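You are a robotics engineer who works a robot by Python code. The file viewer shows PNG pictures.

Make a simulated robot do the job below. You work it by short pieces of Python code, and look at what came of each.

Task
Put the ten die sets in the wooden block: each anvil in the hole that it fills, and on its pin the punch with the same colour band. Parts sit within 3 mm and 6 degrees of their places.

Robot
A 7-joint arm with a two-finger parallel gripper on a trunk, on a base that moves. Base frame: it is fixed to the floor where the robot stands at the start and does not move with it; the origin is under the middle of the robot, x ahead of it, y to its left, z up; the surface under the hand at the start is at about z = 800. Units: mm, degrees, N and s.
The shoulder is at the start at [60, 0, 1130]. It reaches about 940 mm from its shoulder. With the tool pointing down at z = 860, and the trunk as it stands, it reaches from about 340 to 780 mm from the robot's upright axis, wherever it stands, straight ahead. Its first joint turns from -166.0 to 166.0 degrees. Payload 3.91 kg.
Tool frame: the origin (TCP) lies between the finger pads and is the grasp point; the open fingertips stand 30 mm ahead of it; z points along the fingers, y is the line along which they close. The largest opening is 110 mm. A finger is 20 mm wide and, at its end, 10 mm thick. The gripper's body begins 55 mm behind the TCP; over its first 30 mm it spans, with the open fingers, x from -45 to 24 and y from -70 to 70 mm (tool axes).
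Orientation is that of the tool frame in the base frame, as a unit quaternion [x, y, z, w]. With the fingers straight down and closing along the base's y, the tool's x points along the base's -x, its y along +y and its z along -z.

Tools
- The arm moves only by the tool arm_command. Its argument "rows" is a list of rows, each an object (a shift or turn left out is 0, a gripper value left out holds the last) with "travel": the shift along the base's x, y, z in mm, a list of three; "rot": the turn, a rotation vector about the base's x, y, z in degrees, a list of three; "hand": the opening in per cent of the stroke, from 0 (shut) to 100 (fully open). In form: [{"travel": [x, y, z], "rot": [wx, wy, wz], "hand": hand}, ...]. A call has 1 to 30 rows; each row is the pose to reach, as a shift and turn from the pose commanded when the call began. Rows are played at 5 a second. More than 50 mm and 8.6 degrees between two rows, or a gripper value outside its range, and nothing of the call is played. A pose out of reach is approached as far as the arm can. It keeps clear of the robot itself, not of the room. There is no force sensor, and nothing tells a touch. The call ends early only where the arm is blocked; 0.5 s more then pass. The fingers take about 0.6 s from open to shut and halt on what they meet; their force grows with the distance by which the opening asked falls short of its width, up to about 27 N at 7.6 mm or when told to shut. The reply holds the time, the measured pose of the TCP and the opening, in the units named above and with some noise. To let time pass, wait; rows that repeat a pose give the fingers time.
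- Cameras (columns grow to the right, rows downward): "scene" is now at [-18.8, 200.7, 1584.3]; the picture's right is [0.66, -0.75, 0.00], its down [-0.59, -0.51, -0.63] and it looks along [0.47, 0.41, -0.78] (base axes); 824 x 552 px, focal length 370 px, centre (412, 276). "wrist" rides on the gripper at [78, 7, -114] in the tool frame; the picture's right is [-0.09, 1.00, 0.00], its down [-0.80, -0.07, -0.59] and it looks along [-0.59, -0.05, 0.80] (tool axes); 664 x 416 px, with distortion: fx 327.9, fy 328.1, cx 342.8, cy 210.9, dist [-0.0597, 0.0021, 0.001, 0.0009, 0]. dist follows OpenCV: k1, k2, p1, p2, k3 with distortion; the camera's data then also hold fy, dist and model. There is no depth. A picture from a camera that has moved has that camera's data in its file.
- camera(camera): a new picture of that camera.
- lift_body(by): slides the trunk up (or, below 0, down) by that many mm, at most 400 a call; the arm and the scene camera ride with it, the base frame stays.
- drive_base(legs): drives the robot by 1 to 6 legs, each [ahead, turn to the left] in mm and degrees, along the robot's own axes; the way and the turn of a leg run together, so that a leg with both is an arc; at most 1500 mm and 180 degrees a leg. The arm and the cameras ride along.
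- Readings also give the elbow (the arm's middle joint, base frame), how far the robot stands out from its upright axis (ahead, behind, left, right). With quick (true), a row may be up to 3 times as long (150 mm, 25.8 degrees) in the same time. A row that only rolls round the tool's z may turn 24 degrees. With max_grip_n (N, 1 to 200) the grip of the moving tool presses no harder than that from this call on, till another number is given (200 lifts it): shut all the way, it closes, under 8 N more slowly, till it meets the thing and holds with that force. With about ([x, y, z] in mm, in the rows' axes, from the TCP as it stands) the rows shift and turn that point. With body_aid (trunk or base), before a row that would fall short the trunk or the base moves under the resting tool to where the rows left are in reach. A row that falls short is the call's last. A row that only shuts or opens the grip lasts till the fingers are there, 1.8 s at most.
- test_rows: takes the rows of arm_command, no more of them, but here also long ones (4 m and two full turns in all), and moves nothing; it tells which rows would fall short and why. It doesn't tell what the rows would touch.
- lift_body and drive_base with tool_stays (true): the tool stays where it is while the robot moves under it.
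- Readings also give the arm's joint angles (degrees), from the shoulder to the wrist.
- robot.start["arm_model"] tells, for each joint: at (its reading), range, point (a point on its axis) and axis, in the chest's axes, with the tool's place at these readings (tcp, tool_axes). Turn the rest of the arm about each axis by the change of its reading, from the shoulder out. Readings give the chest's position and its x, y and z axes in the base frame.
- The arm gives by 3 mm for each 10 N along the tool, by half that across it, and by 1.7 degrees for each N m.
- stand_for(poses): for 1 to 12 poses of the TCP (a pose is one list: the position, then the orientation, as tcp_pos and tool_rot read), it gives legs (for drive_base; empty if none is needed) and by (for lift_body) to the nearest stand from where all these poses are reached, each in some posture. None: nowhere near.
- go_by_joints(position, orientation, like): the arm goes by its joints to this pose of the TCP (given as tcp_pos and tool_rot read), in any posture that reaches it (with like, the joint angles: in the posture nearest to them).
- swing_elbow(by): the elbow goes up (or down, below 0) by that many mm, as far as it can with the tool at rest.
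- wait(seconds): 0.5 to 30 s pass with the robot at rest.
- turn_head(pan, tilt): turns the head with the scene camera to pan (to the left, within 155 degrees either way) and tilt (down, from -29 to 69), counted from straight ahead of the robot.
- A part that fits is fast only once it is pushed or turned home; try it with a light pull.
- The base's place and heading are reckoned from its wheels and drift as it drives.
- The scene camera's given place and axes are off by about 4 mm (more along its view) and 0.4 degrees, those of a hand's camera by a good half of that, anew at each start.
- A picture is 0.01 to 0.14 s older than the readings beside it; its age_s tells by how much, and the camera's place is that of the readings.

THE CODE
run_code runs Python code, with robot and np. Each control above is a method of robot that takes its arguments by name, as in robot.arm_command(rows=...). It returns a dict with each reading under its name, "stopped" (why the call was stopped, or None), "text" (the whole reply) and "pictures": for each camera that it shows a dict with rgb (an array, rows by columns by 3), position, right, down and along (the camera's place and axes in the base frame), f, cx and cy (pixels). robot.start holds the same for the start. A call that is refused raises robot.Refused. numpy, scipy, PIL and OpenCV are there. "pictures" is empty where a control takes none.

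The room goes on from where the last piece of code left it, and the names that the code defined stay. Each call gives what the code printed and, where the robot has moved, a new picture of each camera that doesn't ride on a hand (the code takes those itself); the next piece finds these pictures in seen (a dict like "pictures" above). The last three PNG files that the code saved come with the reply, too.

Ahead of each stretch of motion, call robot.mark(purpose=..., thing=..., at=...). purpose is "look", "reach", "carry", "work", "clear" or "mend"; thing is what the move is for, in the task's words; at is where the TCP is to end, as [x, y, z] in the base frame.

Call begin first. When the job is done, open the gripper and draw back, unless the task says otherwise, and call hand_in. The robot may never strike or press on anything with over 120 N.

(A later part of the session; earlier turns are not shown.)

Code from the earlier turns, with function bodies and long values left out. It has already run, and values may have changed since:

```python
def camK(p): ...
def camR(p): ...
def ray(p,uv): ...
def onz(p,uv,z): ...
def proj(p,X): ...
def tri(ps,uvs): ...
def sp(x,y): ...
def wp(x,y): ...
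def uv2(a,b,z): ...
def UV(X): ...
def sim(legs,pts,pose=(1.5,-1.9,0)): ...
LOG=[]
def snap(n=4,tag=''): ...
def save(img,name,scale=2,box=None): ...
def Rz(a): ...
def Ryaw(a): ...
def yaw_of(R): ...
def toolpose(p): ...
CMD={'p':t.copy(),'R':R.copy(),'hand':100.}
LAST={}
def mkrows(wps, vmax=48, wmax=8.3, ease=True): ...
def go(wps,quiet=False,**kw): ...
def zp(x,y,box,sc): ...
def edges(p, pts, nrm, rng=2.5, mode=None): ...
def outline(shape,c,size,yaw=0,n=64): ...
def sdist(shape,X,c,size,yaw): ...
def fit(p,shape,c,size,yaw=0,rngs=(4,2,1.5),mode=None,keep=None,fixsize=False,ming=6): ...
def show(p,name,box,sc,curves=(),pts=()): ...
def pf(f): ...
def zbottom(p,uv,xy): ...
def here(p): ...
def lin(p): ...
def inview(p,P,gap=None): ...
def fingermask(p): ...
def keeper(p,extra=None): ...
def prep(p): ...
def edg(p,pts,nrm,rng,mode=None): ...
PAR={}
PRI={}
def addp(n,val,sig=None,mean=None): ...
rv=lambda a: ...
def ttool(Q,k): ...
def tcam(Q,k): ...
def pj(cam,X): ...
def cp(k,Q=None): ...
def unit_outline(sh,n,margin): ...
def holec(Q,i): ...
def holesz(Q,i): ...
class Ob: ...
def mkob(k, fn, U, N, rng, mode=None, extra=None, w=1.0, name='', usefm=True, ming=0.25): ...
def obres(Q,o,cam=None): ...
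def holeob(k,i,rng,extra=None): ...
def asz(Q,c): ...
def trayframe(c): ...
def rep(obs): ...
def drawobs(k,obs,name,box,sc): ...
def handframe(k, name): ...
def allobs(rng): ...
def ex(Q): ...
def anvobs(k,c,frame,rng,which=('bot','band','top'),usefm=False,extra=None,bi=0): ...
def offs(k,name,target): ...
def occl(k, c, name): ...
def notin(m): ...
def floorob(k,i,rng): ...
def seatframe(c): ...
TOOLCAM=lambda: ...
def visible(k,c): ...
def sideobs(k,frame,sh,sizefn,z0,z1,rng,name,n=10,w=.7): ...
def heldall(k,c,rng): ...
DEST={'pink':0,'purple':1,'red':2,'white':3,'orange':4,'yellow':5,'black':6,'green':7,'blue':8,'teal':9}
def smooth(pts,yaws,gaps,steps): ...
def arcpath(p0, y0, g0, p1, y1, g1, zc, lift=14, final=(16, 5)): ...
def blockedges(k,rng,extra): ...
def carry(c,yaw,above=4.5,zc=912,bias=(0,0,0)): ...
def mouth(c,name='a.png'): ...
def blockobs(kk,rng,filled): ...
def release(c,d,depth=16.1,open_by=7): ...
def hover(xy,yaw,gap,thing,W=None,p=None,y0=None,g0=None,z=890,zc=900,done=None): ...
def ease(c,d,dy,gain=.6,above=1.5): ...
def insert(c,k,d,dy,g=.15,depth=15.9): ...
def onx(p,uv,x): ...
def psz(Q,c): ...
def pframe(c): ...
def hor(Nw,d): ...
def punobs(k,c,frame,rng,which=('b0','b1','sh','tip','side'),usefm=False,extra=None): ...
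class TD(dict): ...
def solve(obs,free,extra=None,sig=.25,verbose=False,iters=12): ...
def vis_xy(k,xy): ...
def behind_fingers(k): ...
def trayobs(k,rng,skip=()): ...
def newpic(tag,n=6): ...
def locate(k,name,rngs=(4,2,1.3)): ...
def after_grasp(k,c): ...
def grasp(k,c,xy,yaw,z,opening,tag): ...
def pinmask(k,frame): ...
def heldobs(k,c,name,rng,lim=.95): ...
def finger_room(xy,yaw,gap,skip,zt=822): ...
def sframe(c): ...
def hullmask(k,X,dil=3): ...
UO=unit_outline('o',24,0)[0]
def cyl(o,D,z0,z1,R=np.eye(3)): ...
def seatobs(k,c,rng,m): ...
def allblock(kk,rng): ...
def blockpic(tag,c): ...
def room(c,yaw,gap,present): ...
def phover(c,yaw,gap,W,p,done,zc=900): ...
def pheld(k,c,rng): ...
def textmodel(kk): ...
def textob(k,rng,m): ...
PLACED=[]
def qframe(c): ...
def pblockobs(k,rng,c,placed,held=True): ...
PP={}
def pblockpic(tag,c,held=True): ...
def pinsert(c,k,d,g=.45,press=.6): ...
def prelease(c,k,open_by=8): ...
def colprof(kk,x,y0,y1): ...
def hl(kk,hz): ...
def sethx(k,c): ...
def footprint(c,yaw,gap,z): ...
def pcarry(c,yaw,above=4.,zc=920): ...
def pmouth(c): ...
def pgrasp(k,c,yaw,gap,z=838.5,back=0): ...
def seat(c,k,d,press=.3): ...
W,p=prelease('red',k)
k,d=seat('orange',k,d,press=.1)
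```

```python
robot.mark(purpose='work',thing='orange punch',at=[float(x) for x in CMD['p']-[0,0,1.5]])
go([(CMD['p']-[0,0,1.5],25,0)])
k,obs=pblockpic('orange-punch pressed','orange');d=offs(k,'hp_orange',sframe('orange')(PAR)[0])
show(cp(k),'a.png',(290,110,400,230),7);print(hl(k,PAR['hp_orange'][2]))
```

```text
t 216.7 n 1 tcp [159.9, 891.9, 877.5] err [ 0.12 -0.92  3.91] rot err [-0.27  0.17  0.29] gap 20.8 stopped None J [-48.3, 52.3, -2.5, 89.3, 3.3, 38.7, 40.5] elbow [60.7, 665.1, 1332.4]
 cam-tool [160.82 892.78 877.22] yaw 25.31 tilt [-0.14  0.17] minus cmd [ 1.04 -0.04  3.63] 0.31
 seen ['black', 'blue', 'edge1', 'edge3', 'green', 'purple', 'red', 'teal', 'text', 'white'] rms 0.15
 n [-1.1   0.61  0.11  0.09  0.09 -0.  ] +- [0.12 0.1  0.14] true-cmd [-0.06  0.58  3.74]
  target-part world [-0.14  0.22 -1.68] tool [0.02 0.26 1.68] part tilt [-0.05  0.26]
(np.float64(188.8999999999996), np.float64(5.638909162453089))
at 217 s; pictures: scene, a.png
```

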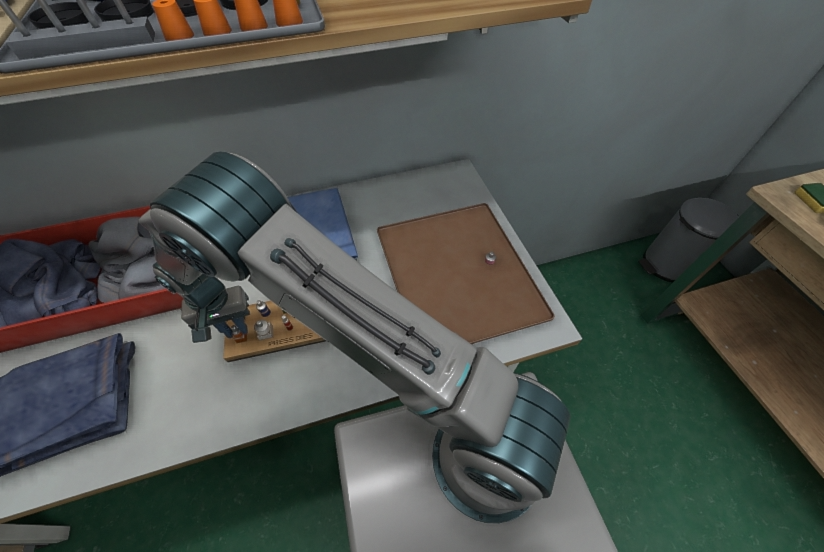

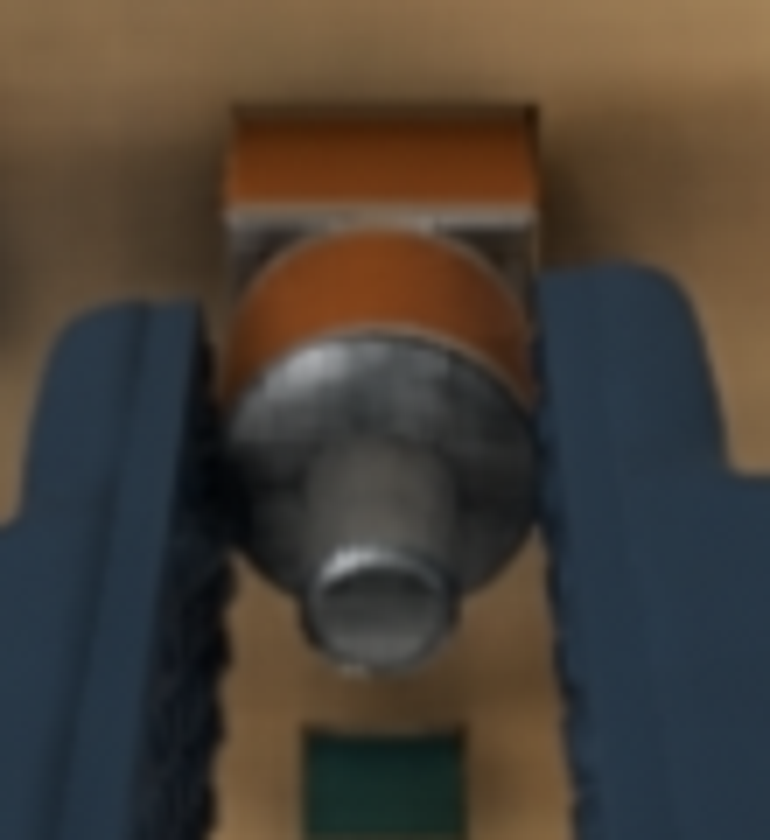

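```python
W,p=prelease('orange',k)
k=phover('pink',5,40,W,p,'orange punch',zc=920)
assert np.linalg.norm(PAR['p_pink']-PRI['p_pink'][0])<1.5
k=pgrasp(k,'pink',5,37,z=838.5)
assert 23<LAST['r']['finger_gap']<27.5
k,d=pcarry('pink',15,zc=916)
```

```text
t 221.8 n 19 tcp [461.9, 330.9, 884.2] err [ 0.56 -0.81  2.2 ] rot err [-0.12  0.11  0.16] gap 39.8 stopped None J [22.6, 45.9, -3.3, 102.6, 4.4, 31.8, -12.2] elbow [250.1, 356.3, 1366.8]
 cam-tool [462.81 330.98 884.06] yaw 5.09 tilt [-0.08  0.17] minus cmd [ 1.47 -0.73  2.06] 0.09
 seen ['pink']
84 pink b0 n17 0.60/1.08; 84 pink b1 n17 0.36/0.46; 84 pink sh n22 -0.01/0.18; 84 pink tip n25 0.13/0.22
 n [-1.08  0.57 -0.08  0.01  0.04 -0.  ] p_pink [461.16 330.63] true-cmd [ 0.39 -0.16  1.98]
t 223.3 n 4 tcp [462.4, 331.7, 838.1] err [ 0.51 -0.23  0.62] rot err [-0.12  0.22  0.16] gap 25.4 stopped None J [22.8, 51.7, -2.9, 101.1, 4.7, 27.6, -12.3] elbow [271.2, 353.7, 1336.4]
 cam-tool [462.46 332.97 836.09] yaw 5.09 tilt [-0.03  0.3 ] minus cmd [ 0.57  1.04 -1.39] 0.09
 seen ['pink']
85 pink b0 n16 0.32/0.32; 85 pink b1 n15 -0.37/0.91; 85 pink sh n8 0.46/0.41; 85 pink tip n17 -0.12/0.67
 n [ 0.    0.    1.03 -0.    0.   -0.  ] held [ 0.74 -0.73 33.18 -0.    0.01 -0.1 ] +- [0.25 0.06 0.43 0.01 0.18 0.26] true-cmd [ 0.57  1.04 -0.36]
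 highlight row 191.1 -> x 1.64 (edge fit 0.74)
t 226.6 n 15 tcp [234.5, 689.2, 885.8] err [ 0.07 -1.12 -0.16] rot err [-0.01  0.11 -0.18] gap 25.4 stopped None J [-30.0, 38.9, -3.5, 119.2, 6.1, 22.0, 28.4] elbow [118.7, 568.0, 1399.4]
 cam-tool [234.26 689.65 887.49] yaw 14.82 tilt [0.04 0.09] minus cmd [-0.17 -0.67  1.53] -0.18
 seen ['black', 'blue', 'edge1', 'edge2', 'green', 'pink', 'purple', 'red', 'text', 'white', 'yellow'] rms 0.17
 n [ 0.85  0.09 -0.75 -0.02 -0.01  0.02] +- [0.12 0.1  0.14] true-cmd [ 0.67 -0.58  0.78]
 highlight row 191.2 -> x 1.59 (edge fit 1.64)
  target-part world [ -0.87   0.55 -12.48] tool [ 0.69  0.74 12.48] part tilt [0.02 0.08]
at 227 s; pictures: scene, b.png, a.png, w.png
```

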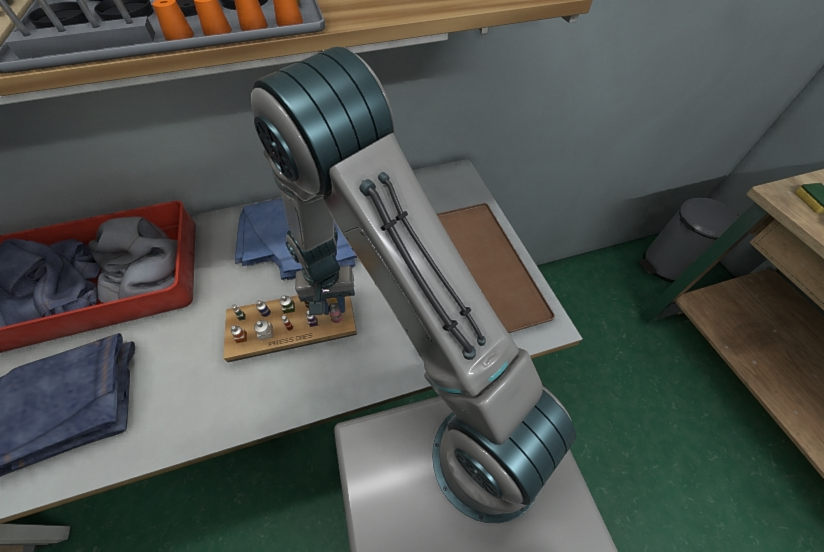

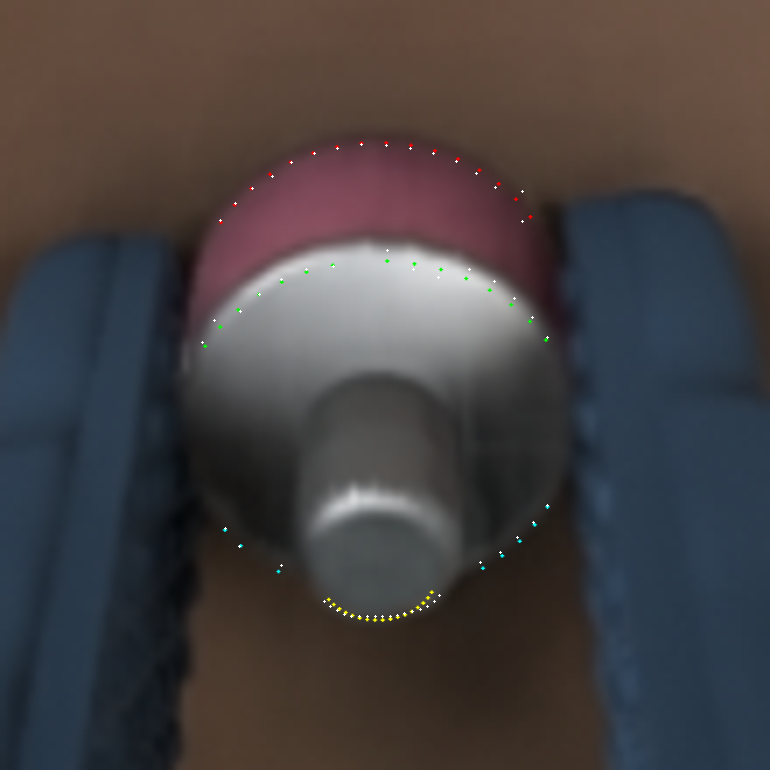

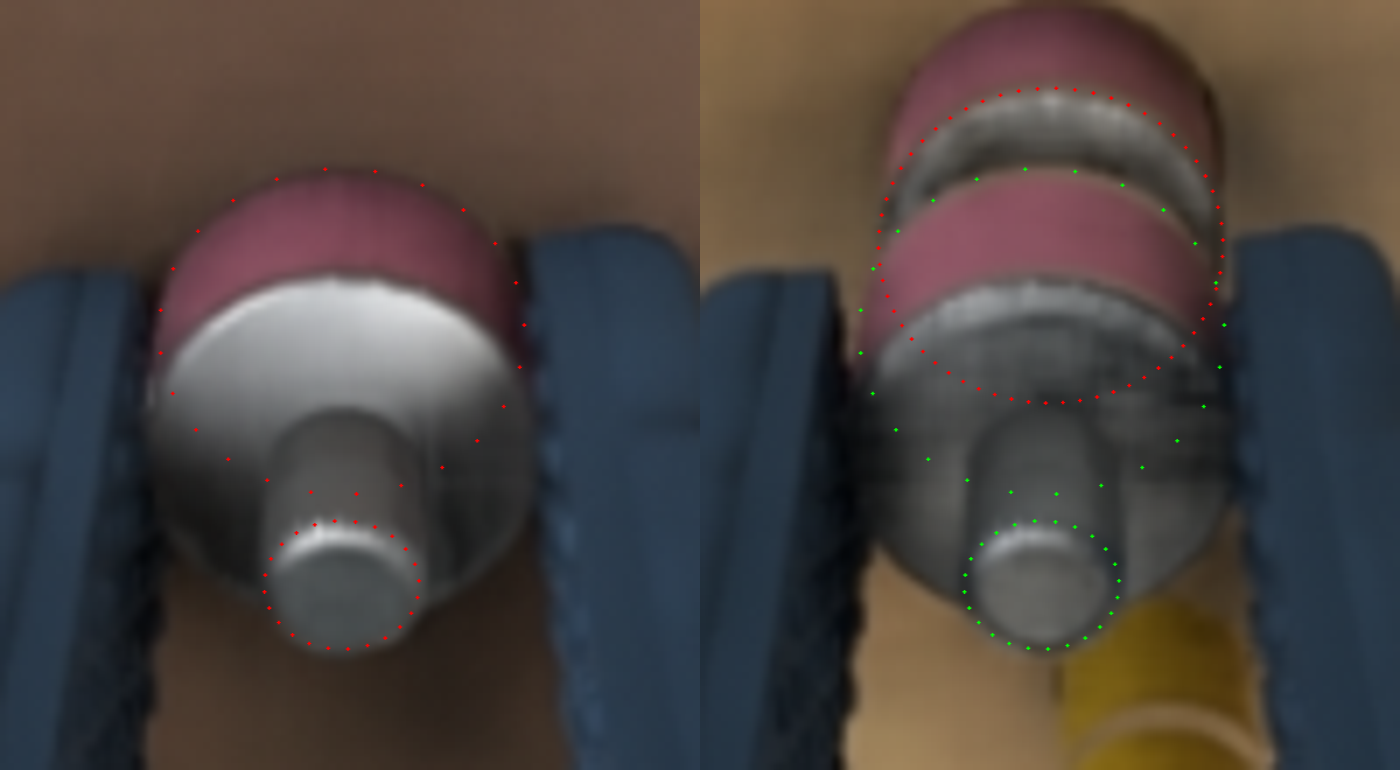

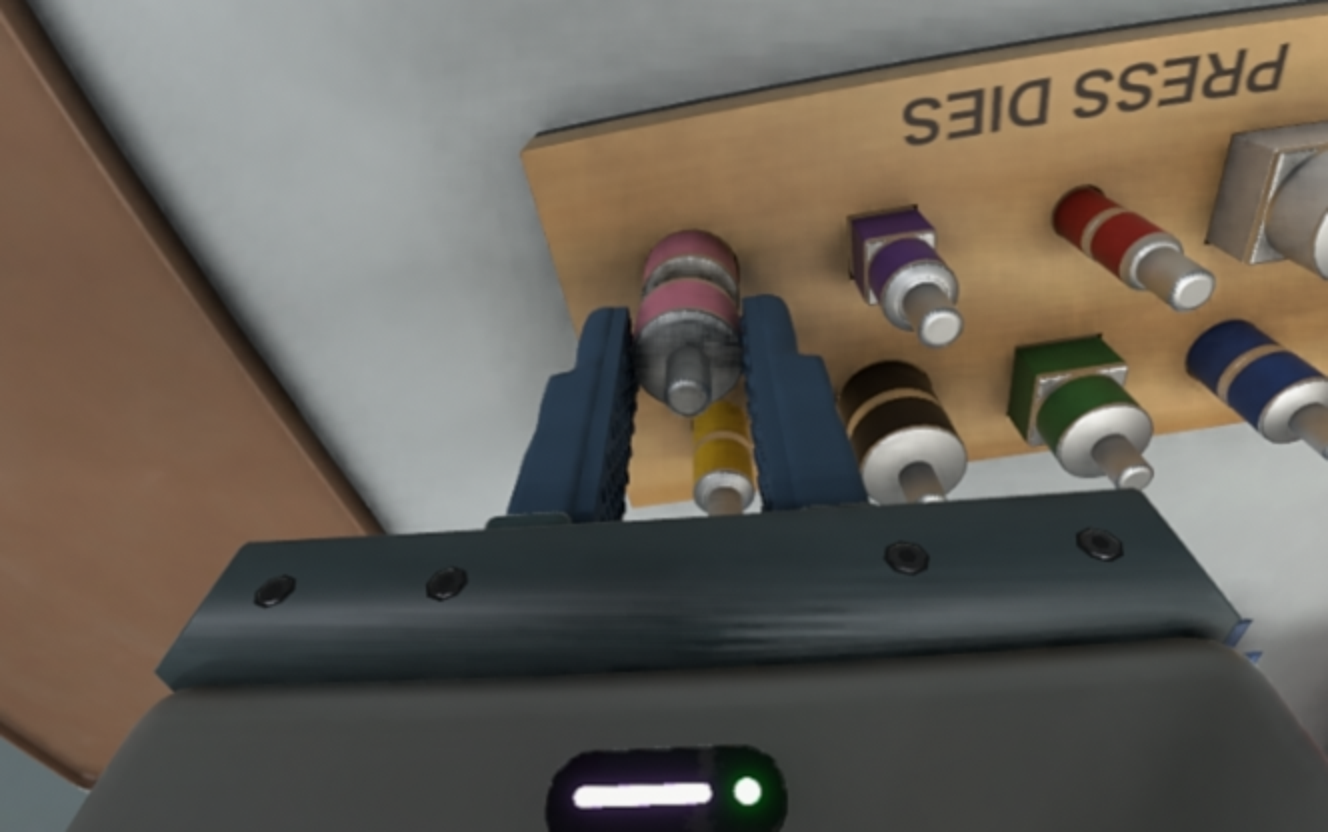

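```python
PAR['hp_pink'][0]=1.4;PAR['hp_pink'][2]=33.5;d=offs(k,'hp_pink',sframe('pink')(PAR)[0])
k,d=seat('pink',k,d,press=.1)
W,p=prelease('pink',k)
end=np.r_[PAR['blk'][:2]+Rz(20.3)[:2,:2]@[-45,-25],995]
robot.mark(purpose='clear',thing='pink punch',at=[float(x) for x in end])
go(W,quiet=True)
p=CMD['p'].copy()
go([(p+[0,0,14],15,34,14),(p+[0,0,45],15,34),(p+[-8,12,75],17,60),(end,20.3,110)])
kf=newpic('final',8);here(LOG[kf]);save(LOG[kf]['rgb'],'w.png');save(LOG[kf]['rgb'],'z.png',4,(190,70,560,260))
```

```text
target-part world [ -1.06   0.5  -12.16] tool [ 0.88  0.74 12.16] part tilt [0.02 0.08]
 corr [ -0.58   0.18 -12.06]
t 227.9 n 5 tcp [233.6, 688.7, 875.2] err [-0.26 -1.8   1.4 ] rot err [ 0.1   0.13 -0.18] gap 25.4 stopped None J [-29.8, 40.4, -3.3, 119.2, 6.2, 20.5, 28.3] elbow [121.3, 575.6, 1395.5]
 cam-tool [233.29 688.31 875.09] yaw 14.91 tilt [0.16 0.11] minus cmd [-0.56 -2.19  1.29] -0.09
 seen ['black', 'blue', 'edge1', 'edge2', 'green', 'purple', 'red', 'text', 'yellow'] rms 0.17
 n [ 0.99  1.1   0.1  -0.01 -0.03 -0.05] +- [0.12 0.1  0.13] true-cmd [ 0.42 -1.09  1.39]
  target-part world [-0.22  0.75 -0.61] tool [0.02 0.79 0.61] part tilt [0.15 0.09]
87 pink b0 n16 0.23/1.63; 87 pink b1 n16 0.17/0.55; 87 pink sh n9 -0.54/1.03; 87 pink tip n17 0.65/0.16
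 highlight 191.19999999999948 191.19999999999948
t 230.0 n 5 tcp [185.9, 761.2, 997.6] err [-1.09 -0.17  2.6 ] rot err [-0.19 -0.27  0.21] gap 109.7 stopped None J [-42.4, 28.0, -5.7, 112.4, 3.7, 39.7, 35.6] elbow [45.6, 552.0, 1448.1]
 cam-tool [186.78 761.98 998.14] yaw 20.53 tilt [-0.14 -0.3 ] minus cmd [-0.21  0.61  3.14] 0.23
at 230 s; pictures: scene, a.png, w.png, z.png
```

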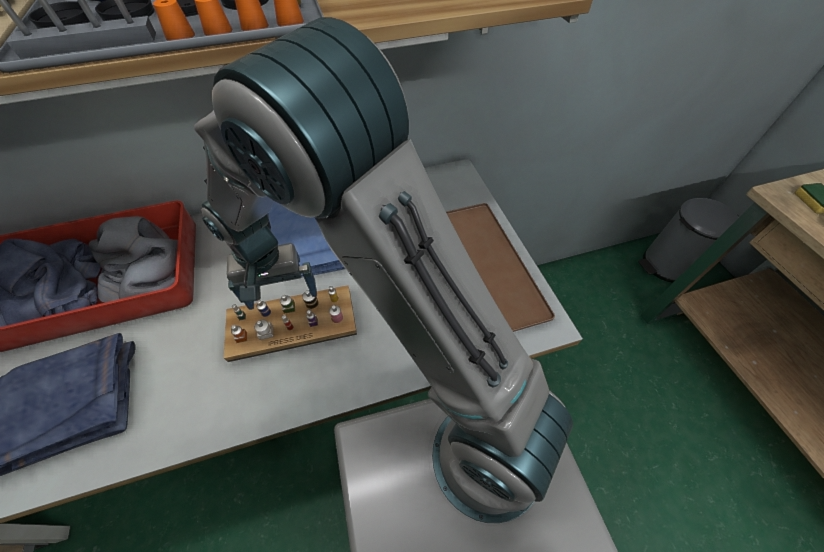

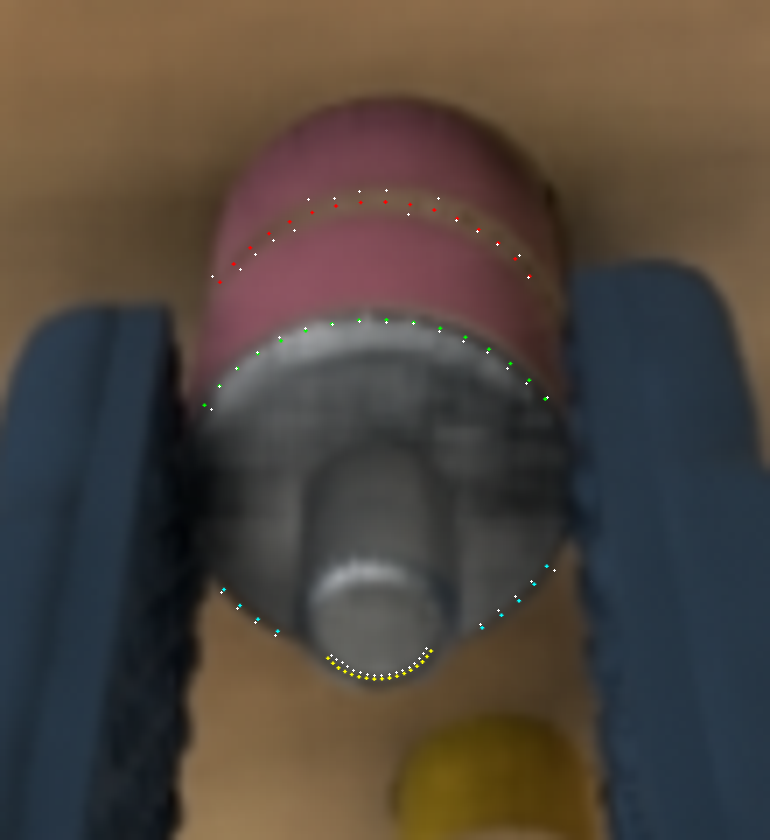

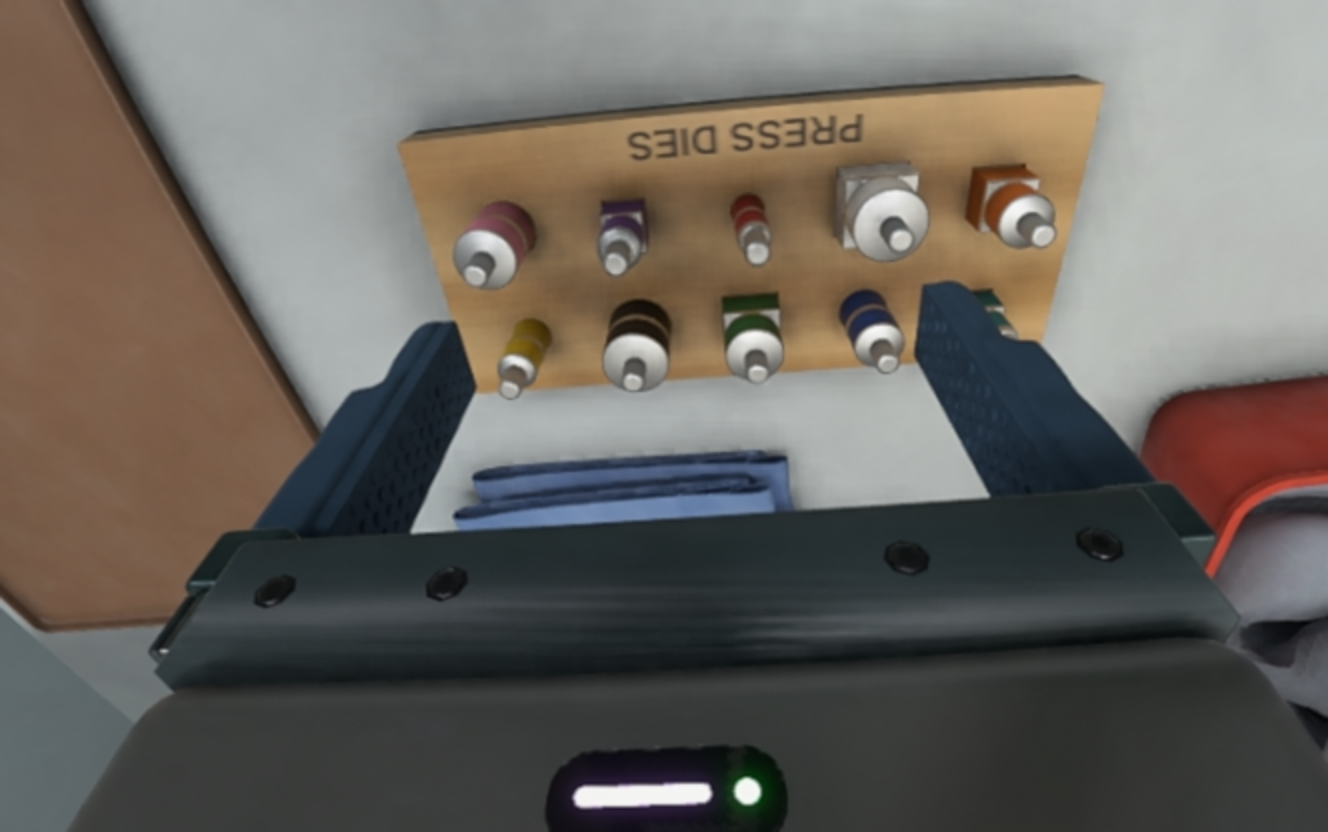

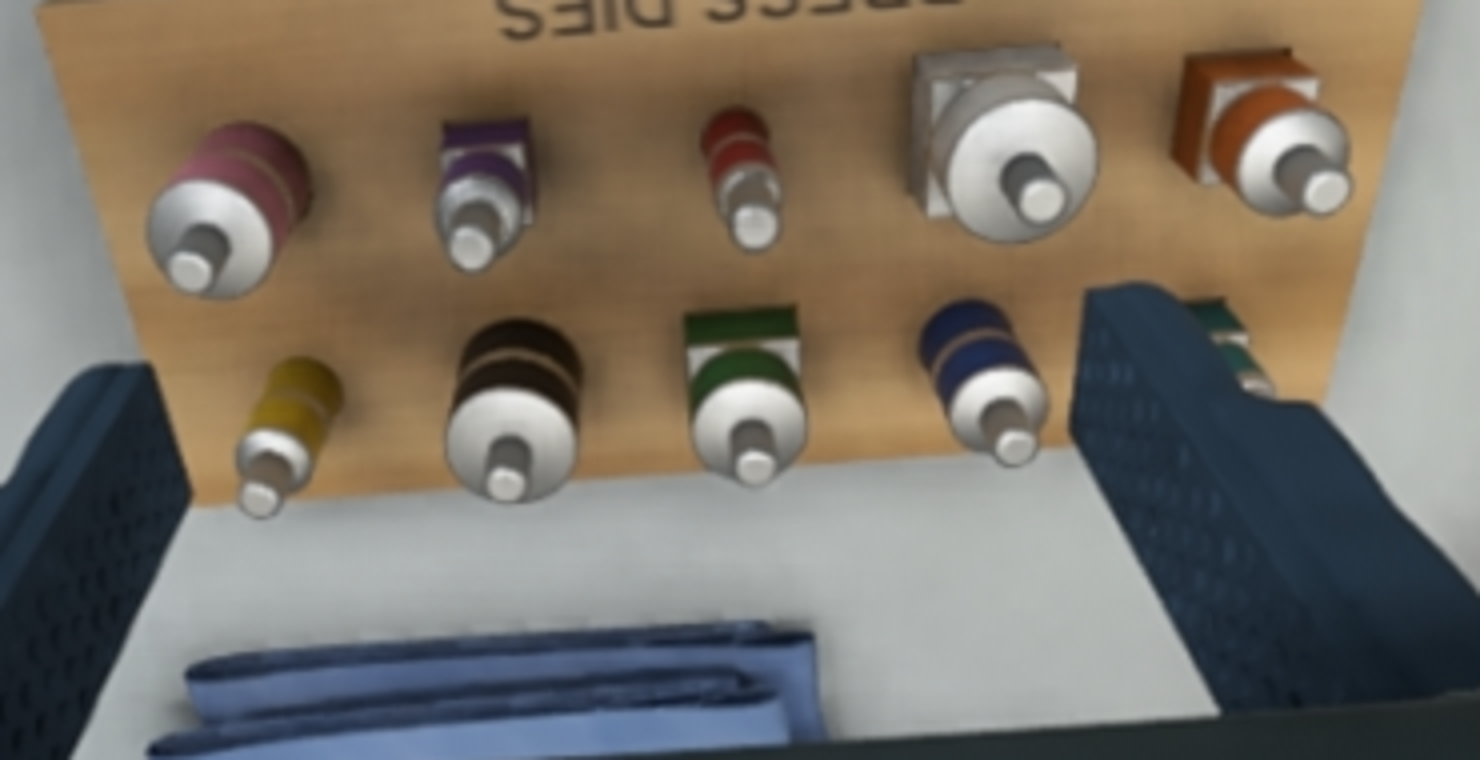

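```python
PP[kf]=('pink',list(PLACED),False)
for rng in (4,2,1.3):
    obs=pblockobs(kf,rng,'pink',PLACED,False);solve(obs,['n%d'%kf]+['q_'+x for x in PLACED],sig=.5 if rng>3 else .25)
for c in PLACED:
    addp('f_'+c,[*PAR['q_'+c],PAR['blk'][2]+18],[3,3,3]);fr=lambda Q,c=c:(Q['f_'+c],np.eye(3))
    ks=[kk for kk in PP if c in PP[kk][1] and ('mouth' in LOG[kk]['tag'] or kk==kf)]
    for rng in (2,1.3):
        ob=[o for kk in ks for o in punobs(kk,c,fr,rng,which=('b1','sh','tip'),extra=notin(behind_fingers(kk)|(hullmask(kk,cyl(handframe(kk,'hp_'+PP[kk][0])(PAR)[0],31,0,33)) if PP[kk][2] else False)))]
        SD=solve(ob,['f_'+c])
    print(c,'views',len({o.k for o in ob}),'off hole axis %.1f mm'%np.linalg.norm(PAR['f_'+c][:2]-holec(PAR,DEST[c])[:2]),'base above block %.1f +- %.1f'%(PAR['f_'+c][2]-PAR['blk'][2],SD['f_'+c][2]))
show(cp(kf),'z.png',(190,70,560,220),4,[np.concatenate([holec(PAR,i)+UO*9.3+[0,0,18+31.5] for i in range(10)])])
Sf=robot.camera(camera='scene')['pictures']['scene'];save(Sf['rgb'],'s.png',8,(215,270,370,370))
```

```text
green views 10 off hole axis 0.8 mm base above block 18.4 +- 0.1
yellow views 8 off hole axis 0.9 mm base above block 18.2 +- 0.1
white views 8 off hole axis 0.9 mm base above block 18.3 +- 0.1
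purple views 6 off hole axis 0.4 mm base above block 18.4 +- 0.1
teal views 4 off hole axis 0.6 mm base above block 16.9 +- 0.2
blue views 5 off hole axis 0.5 mm base above block 18.4 +- 0.2
black views 4 off hole axis 0.5 mm base above block 18.6 +- 0.2
red views 3 off hole axis 0.4 mm base above block 18.4 +- 0.1
orange views 1 off hole axis 1.9 mm base above block 16.5 +- 1.8
pink views 1 off hole axis 2.2 mm base above block 15.7 +- 1.8
at 230 s; pictures: z.png, s.png
```

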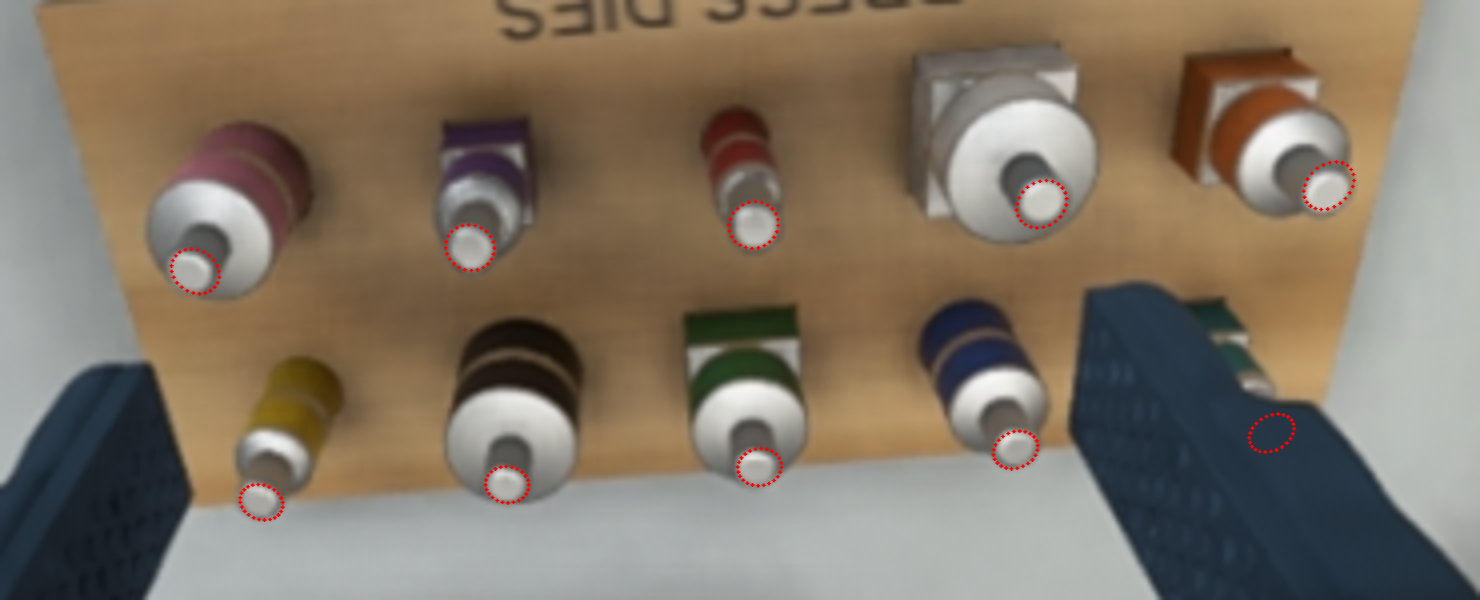

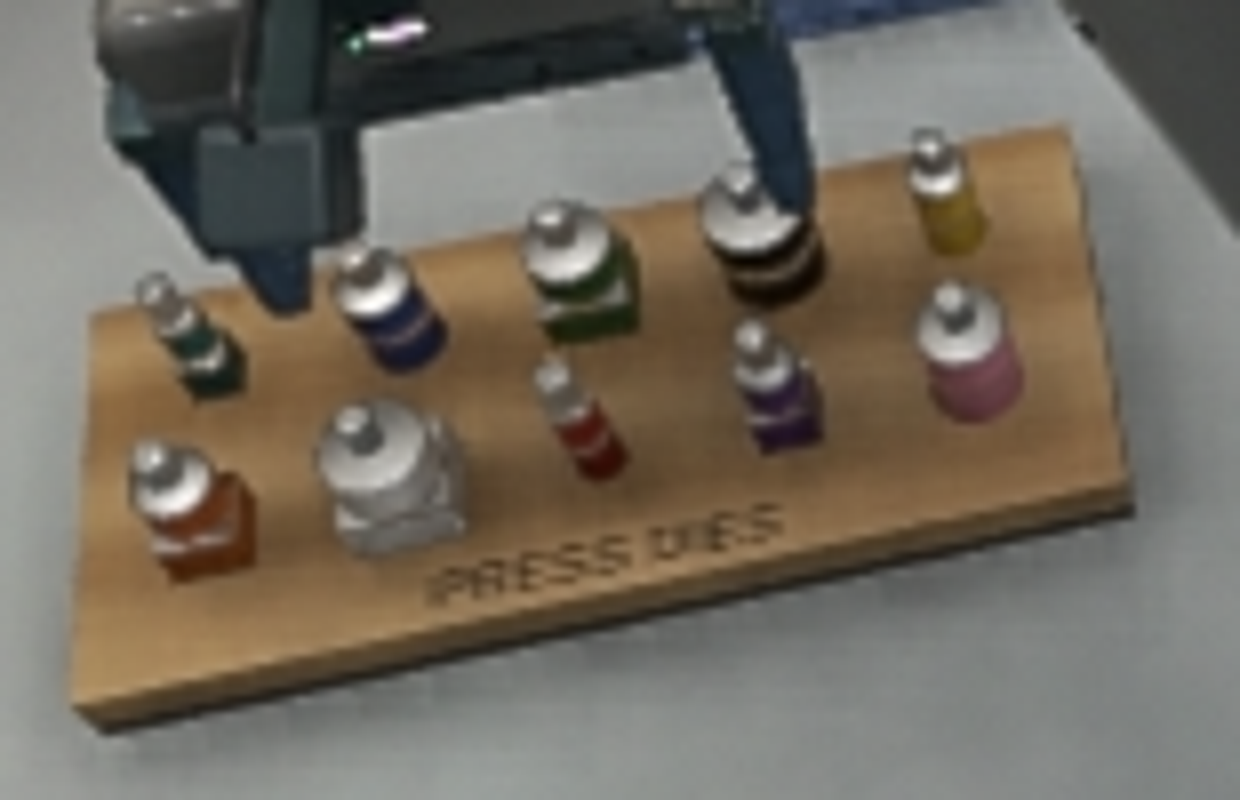

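Request:
hand_in()

```text
Handed in.
```

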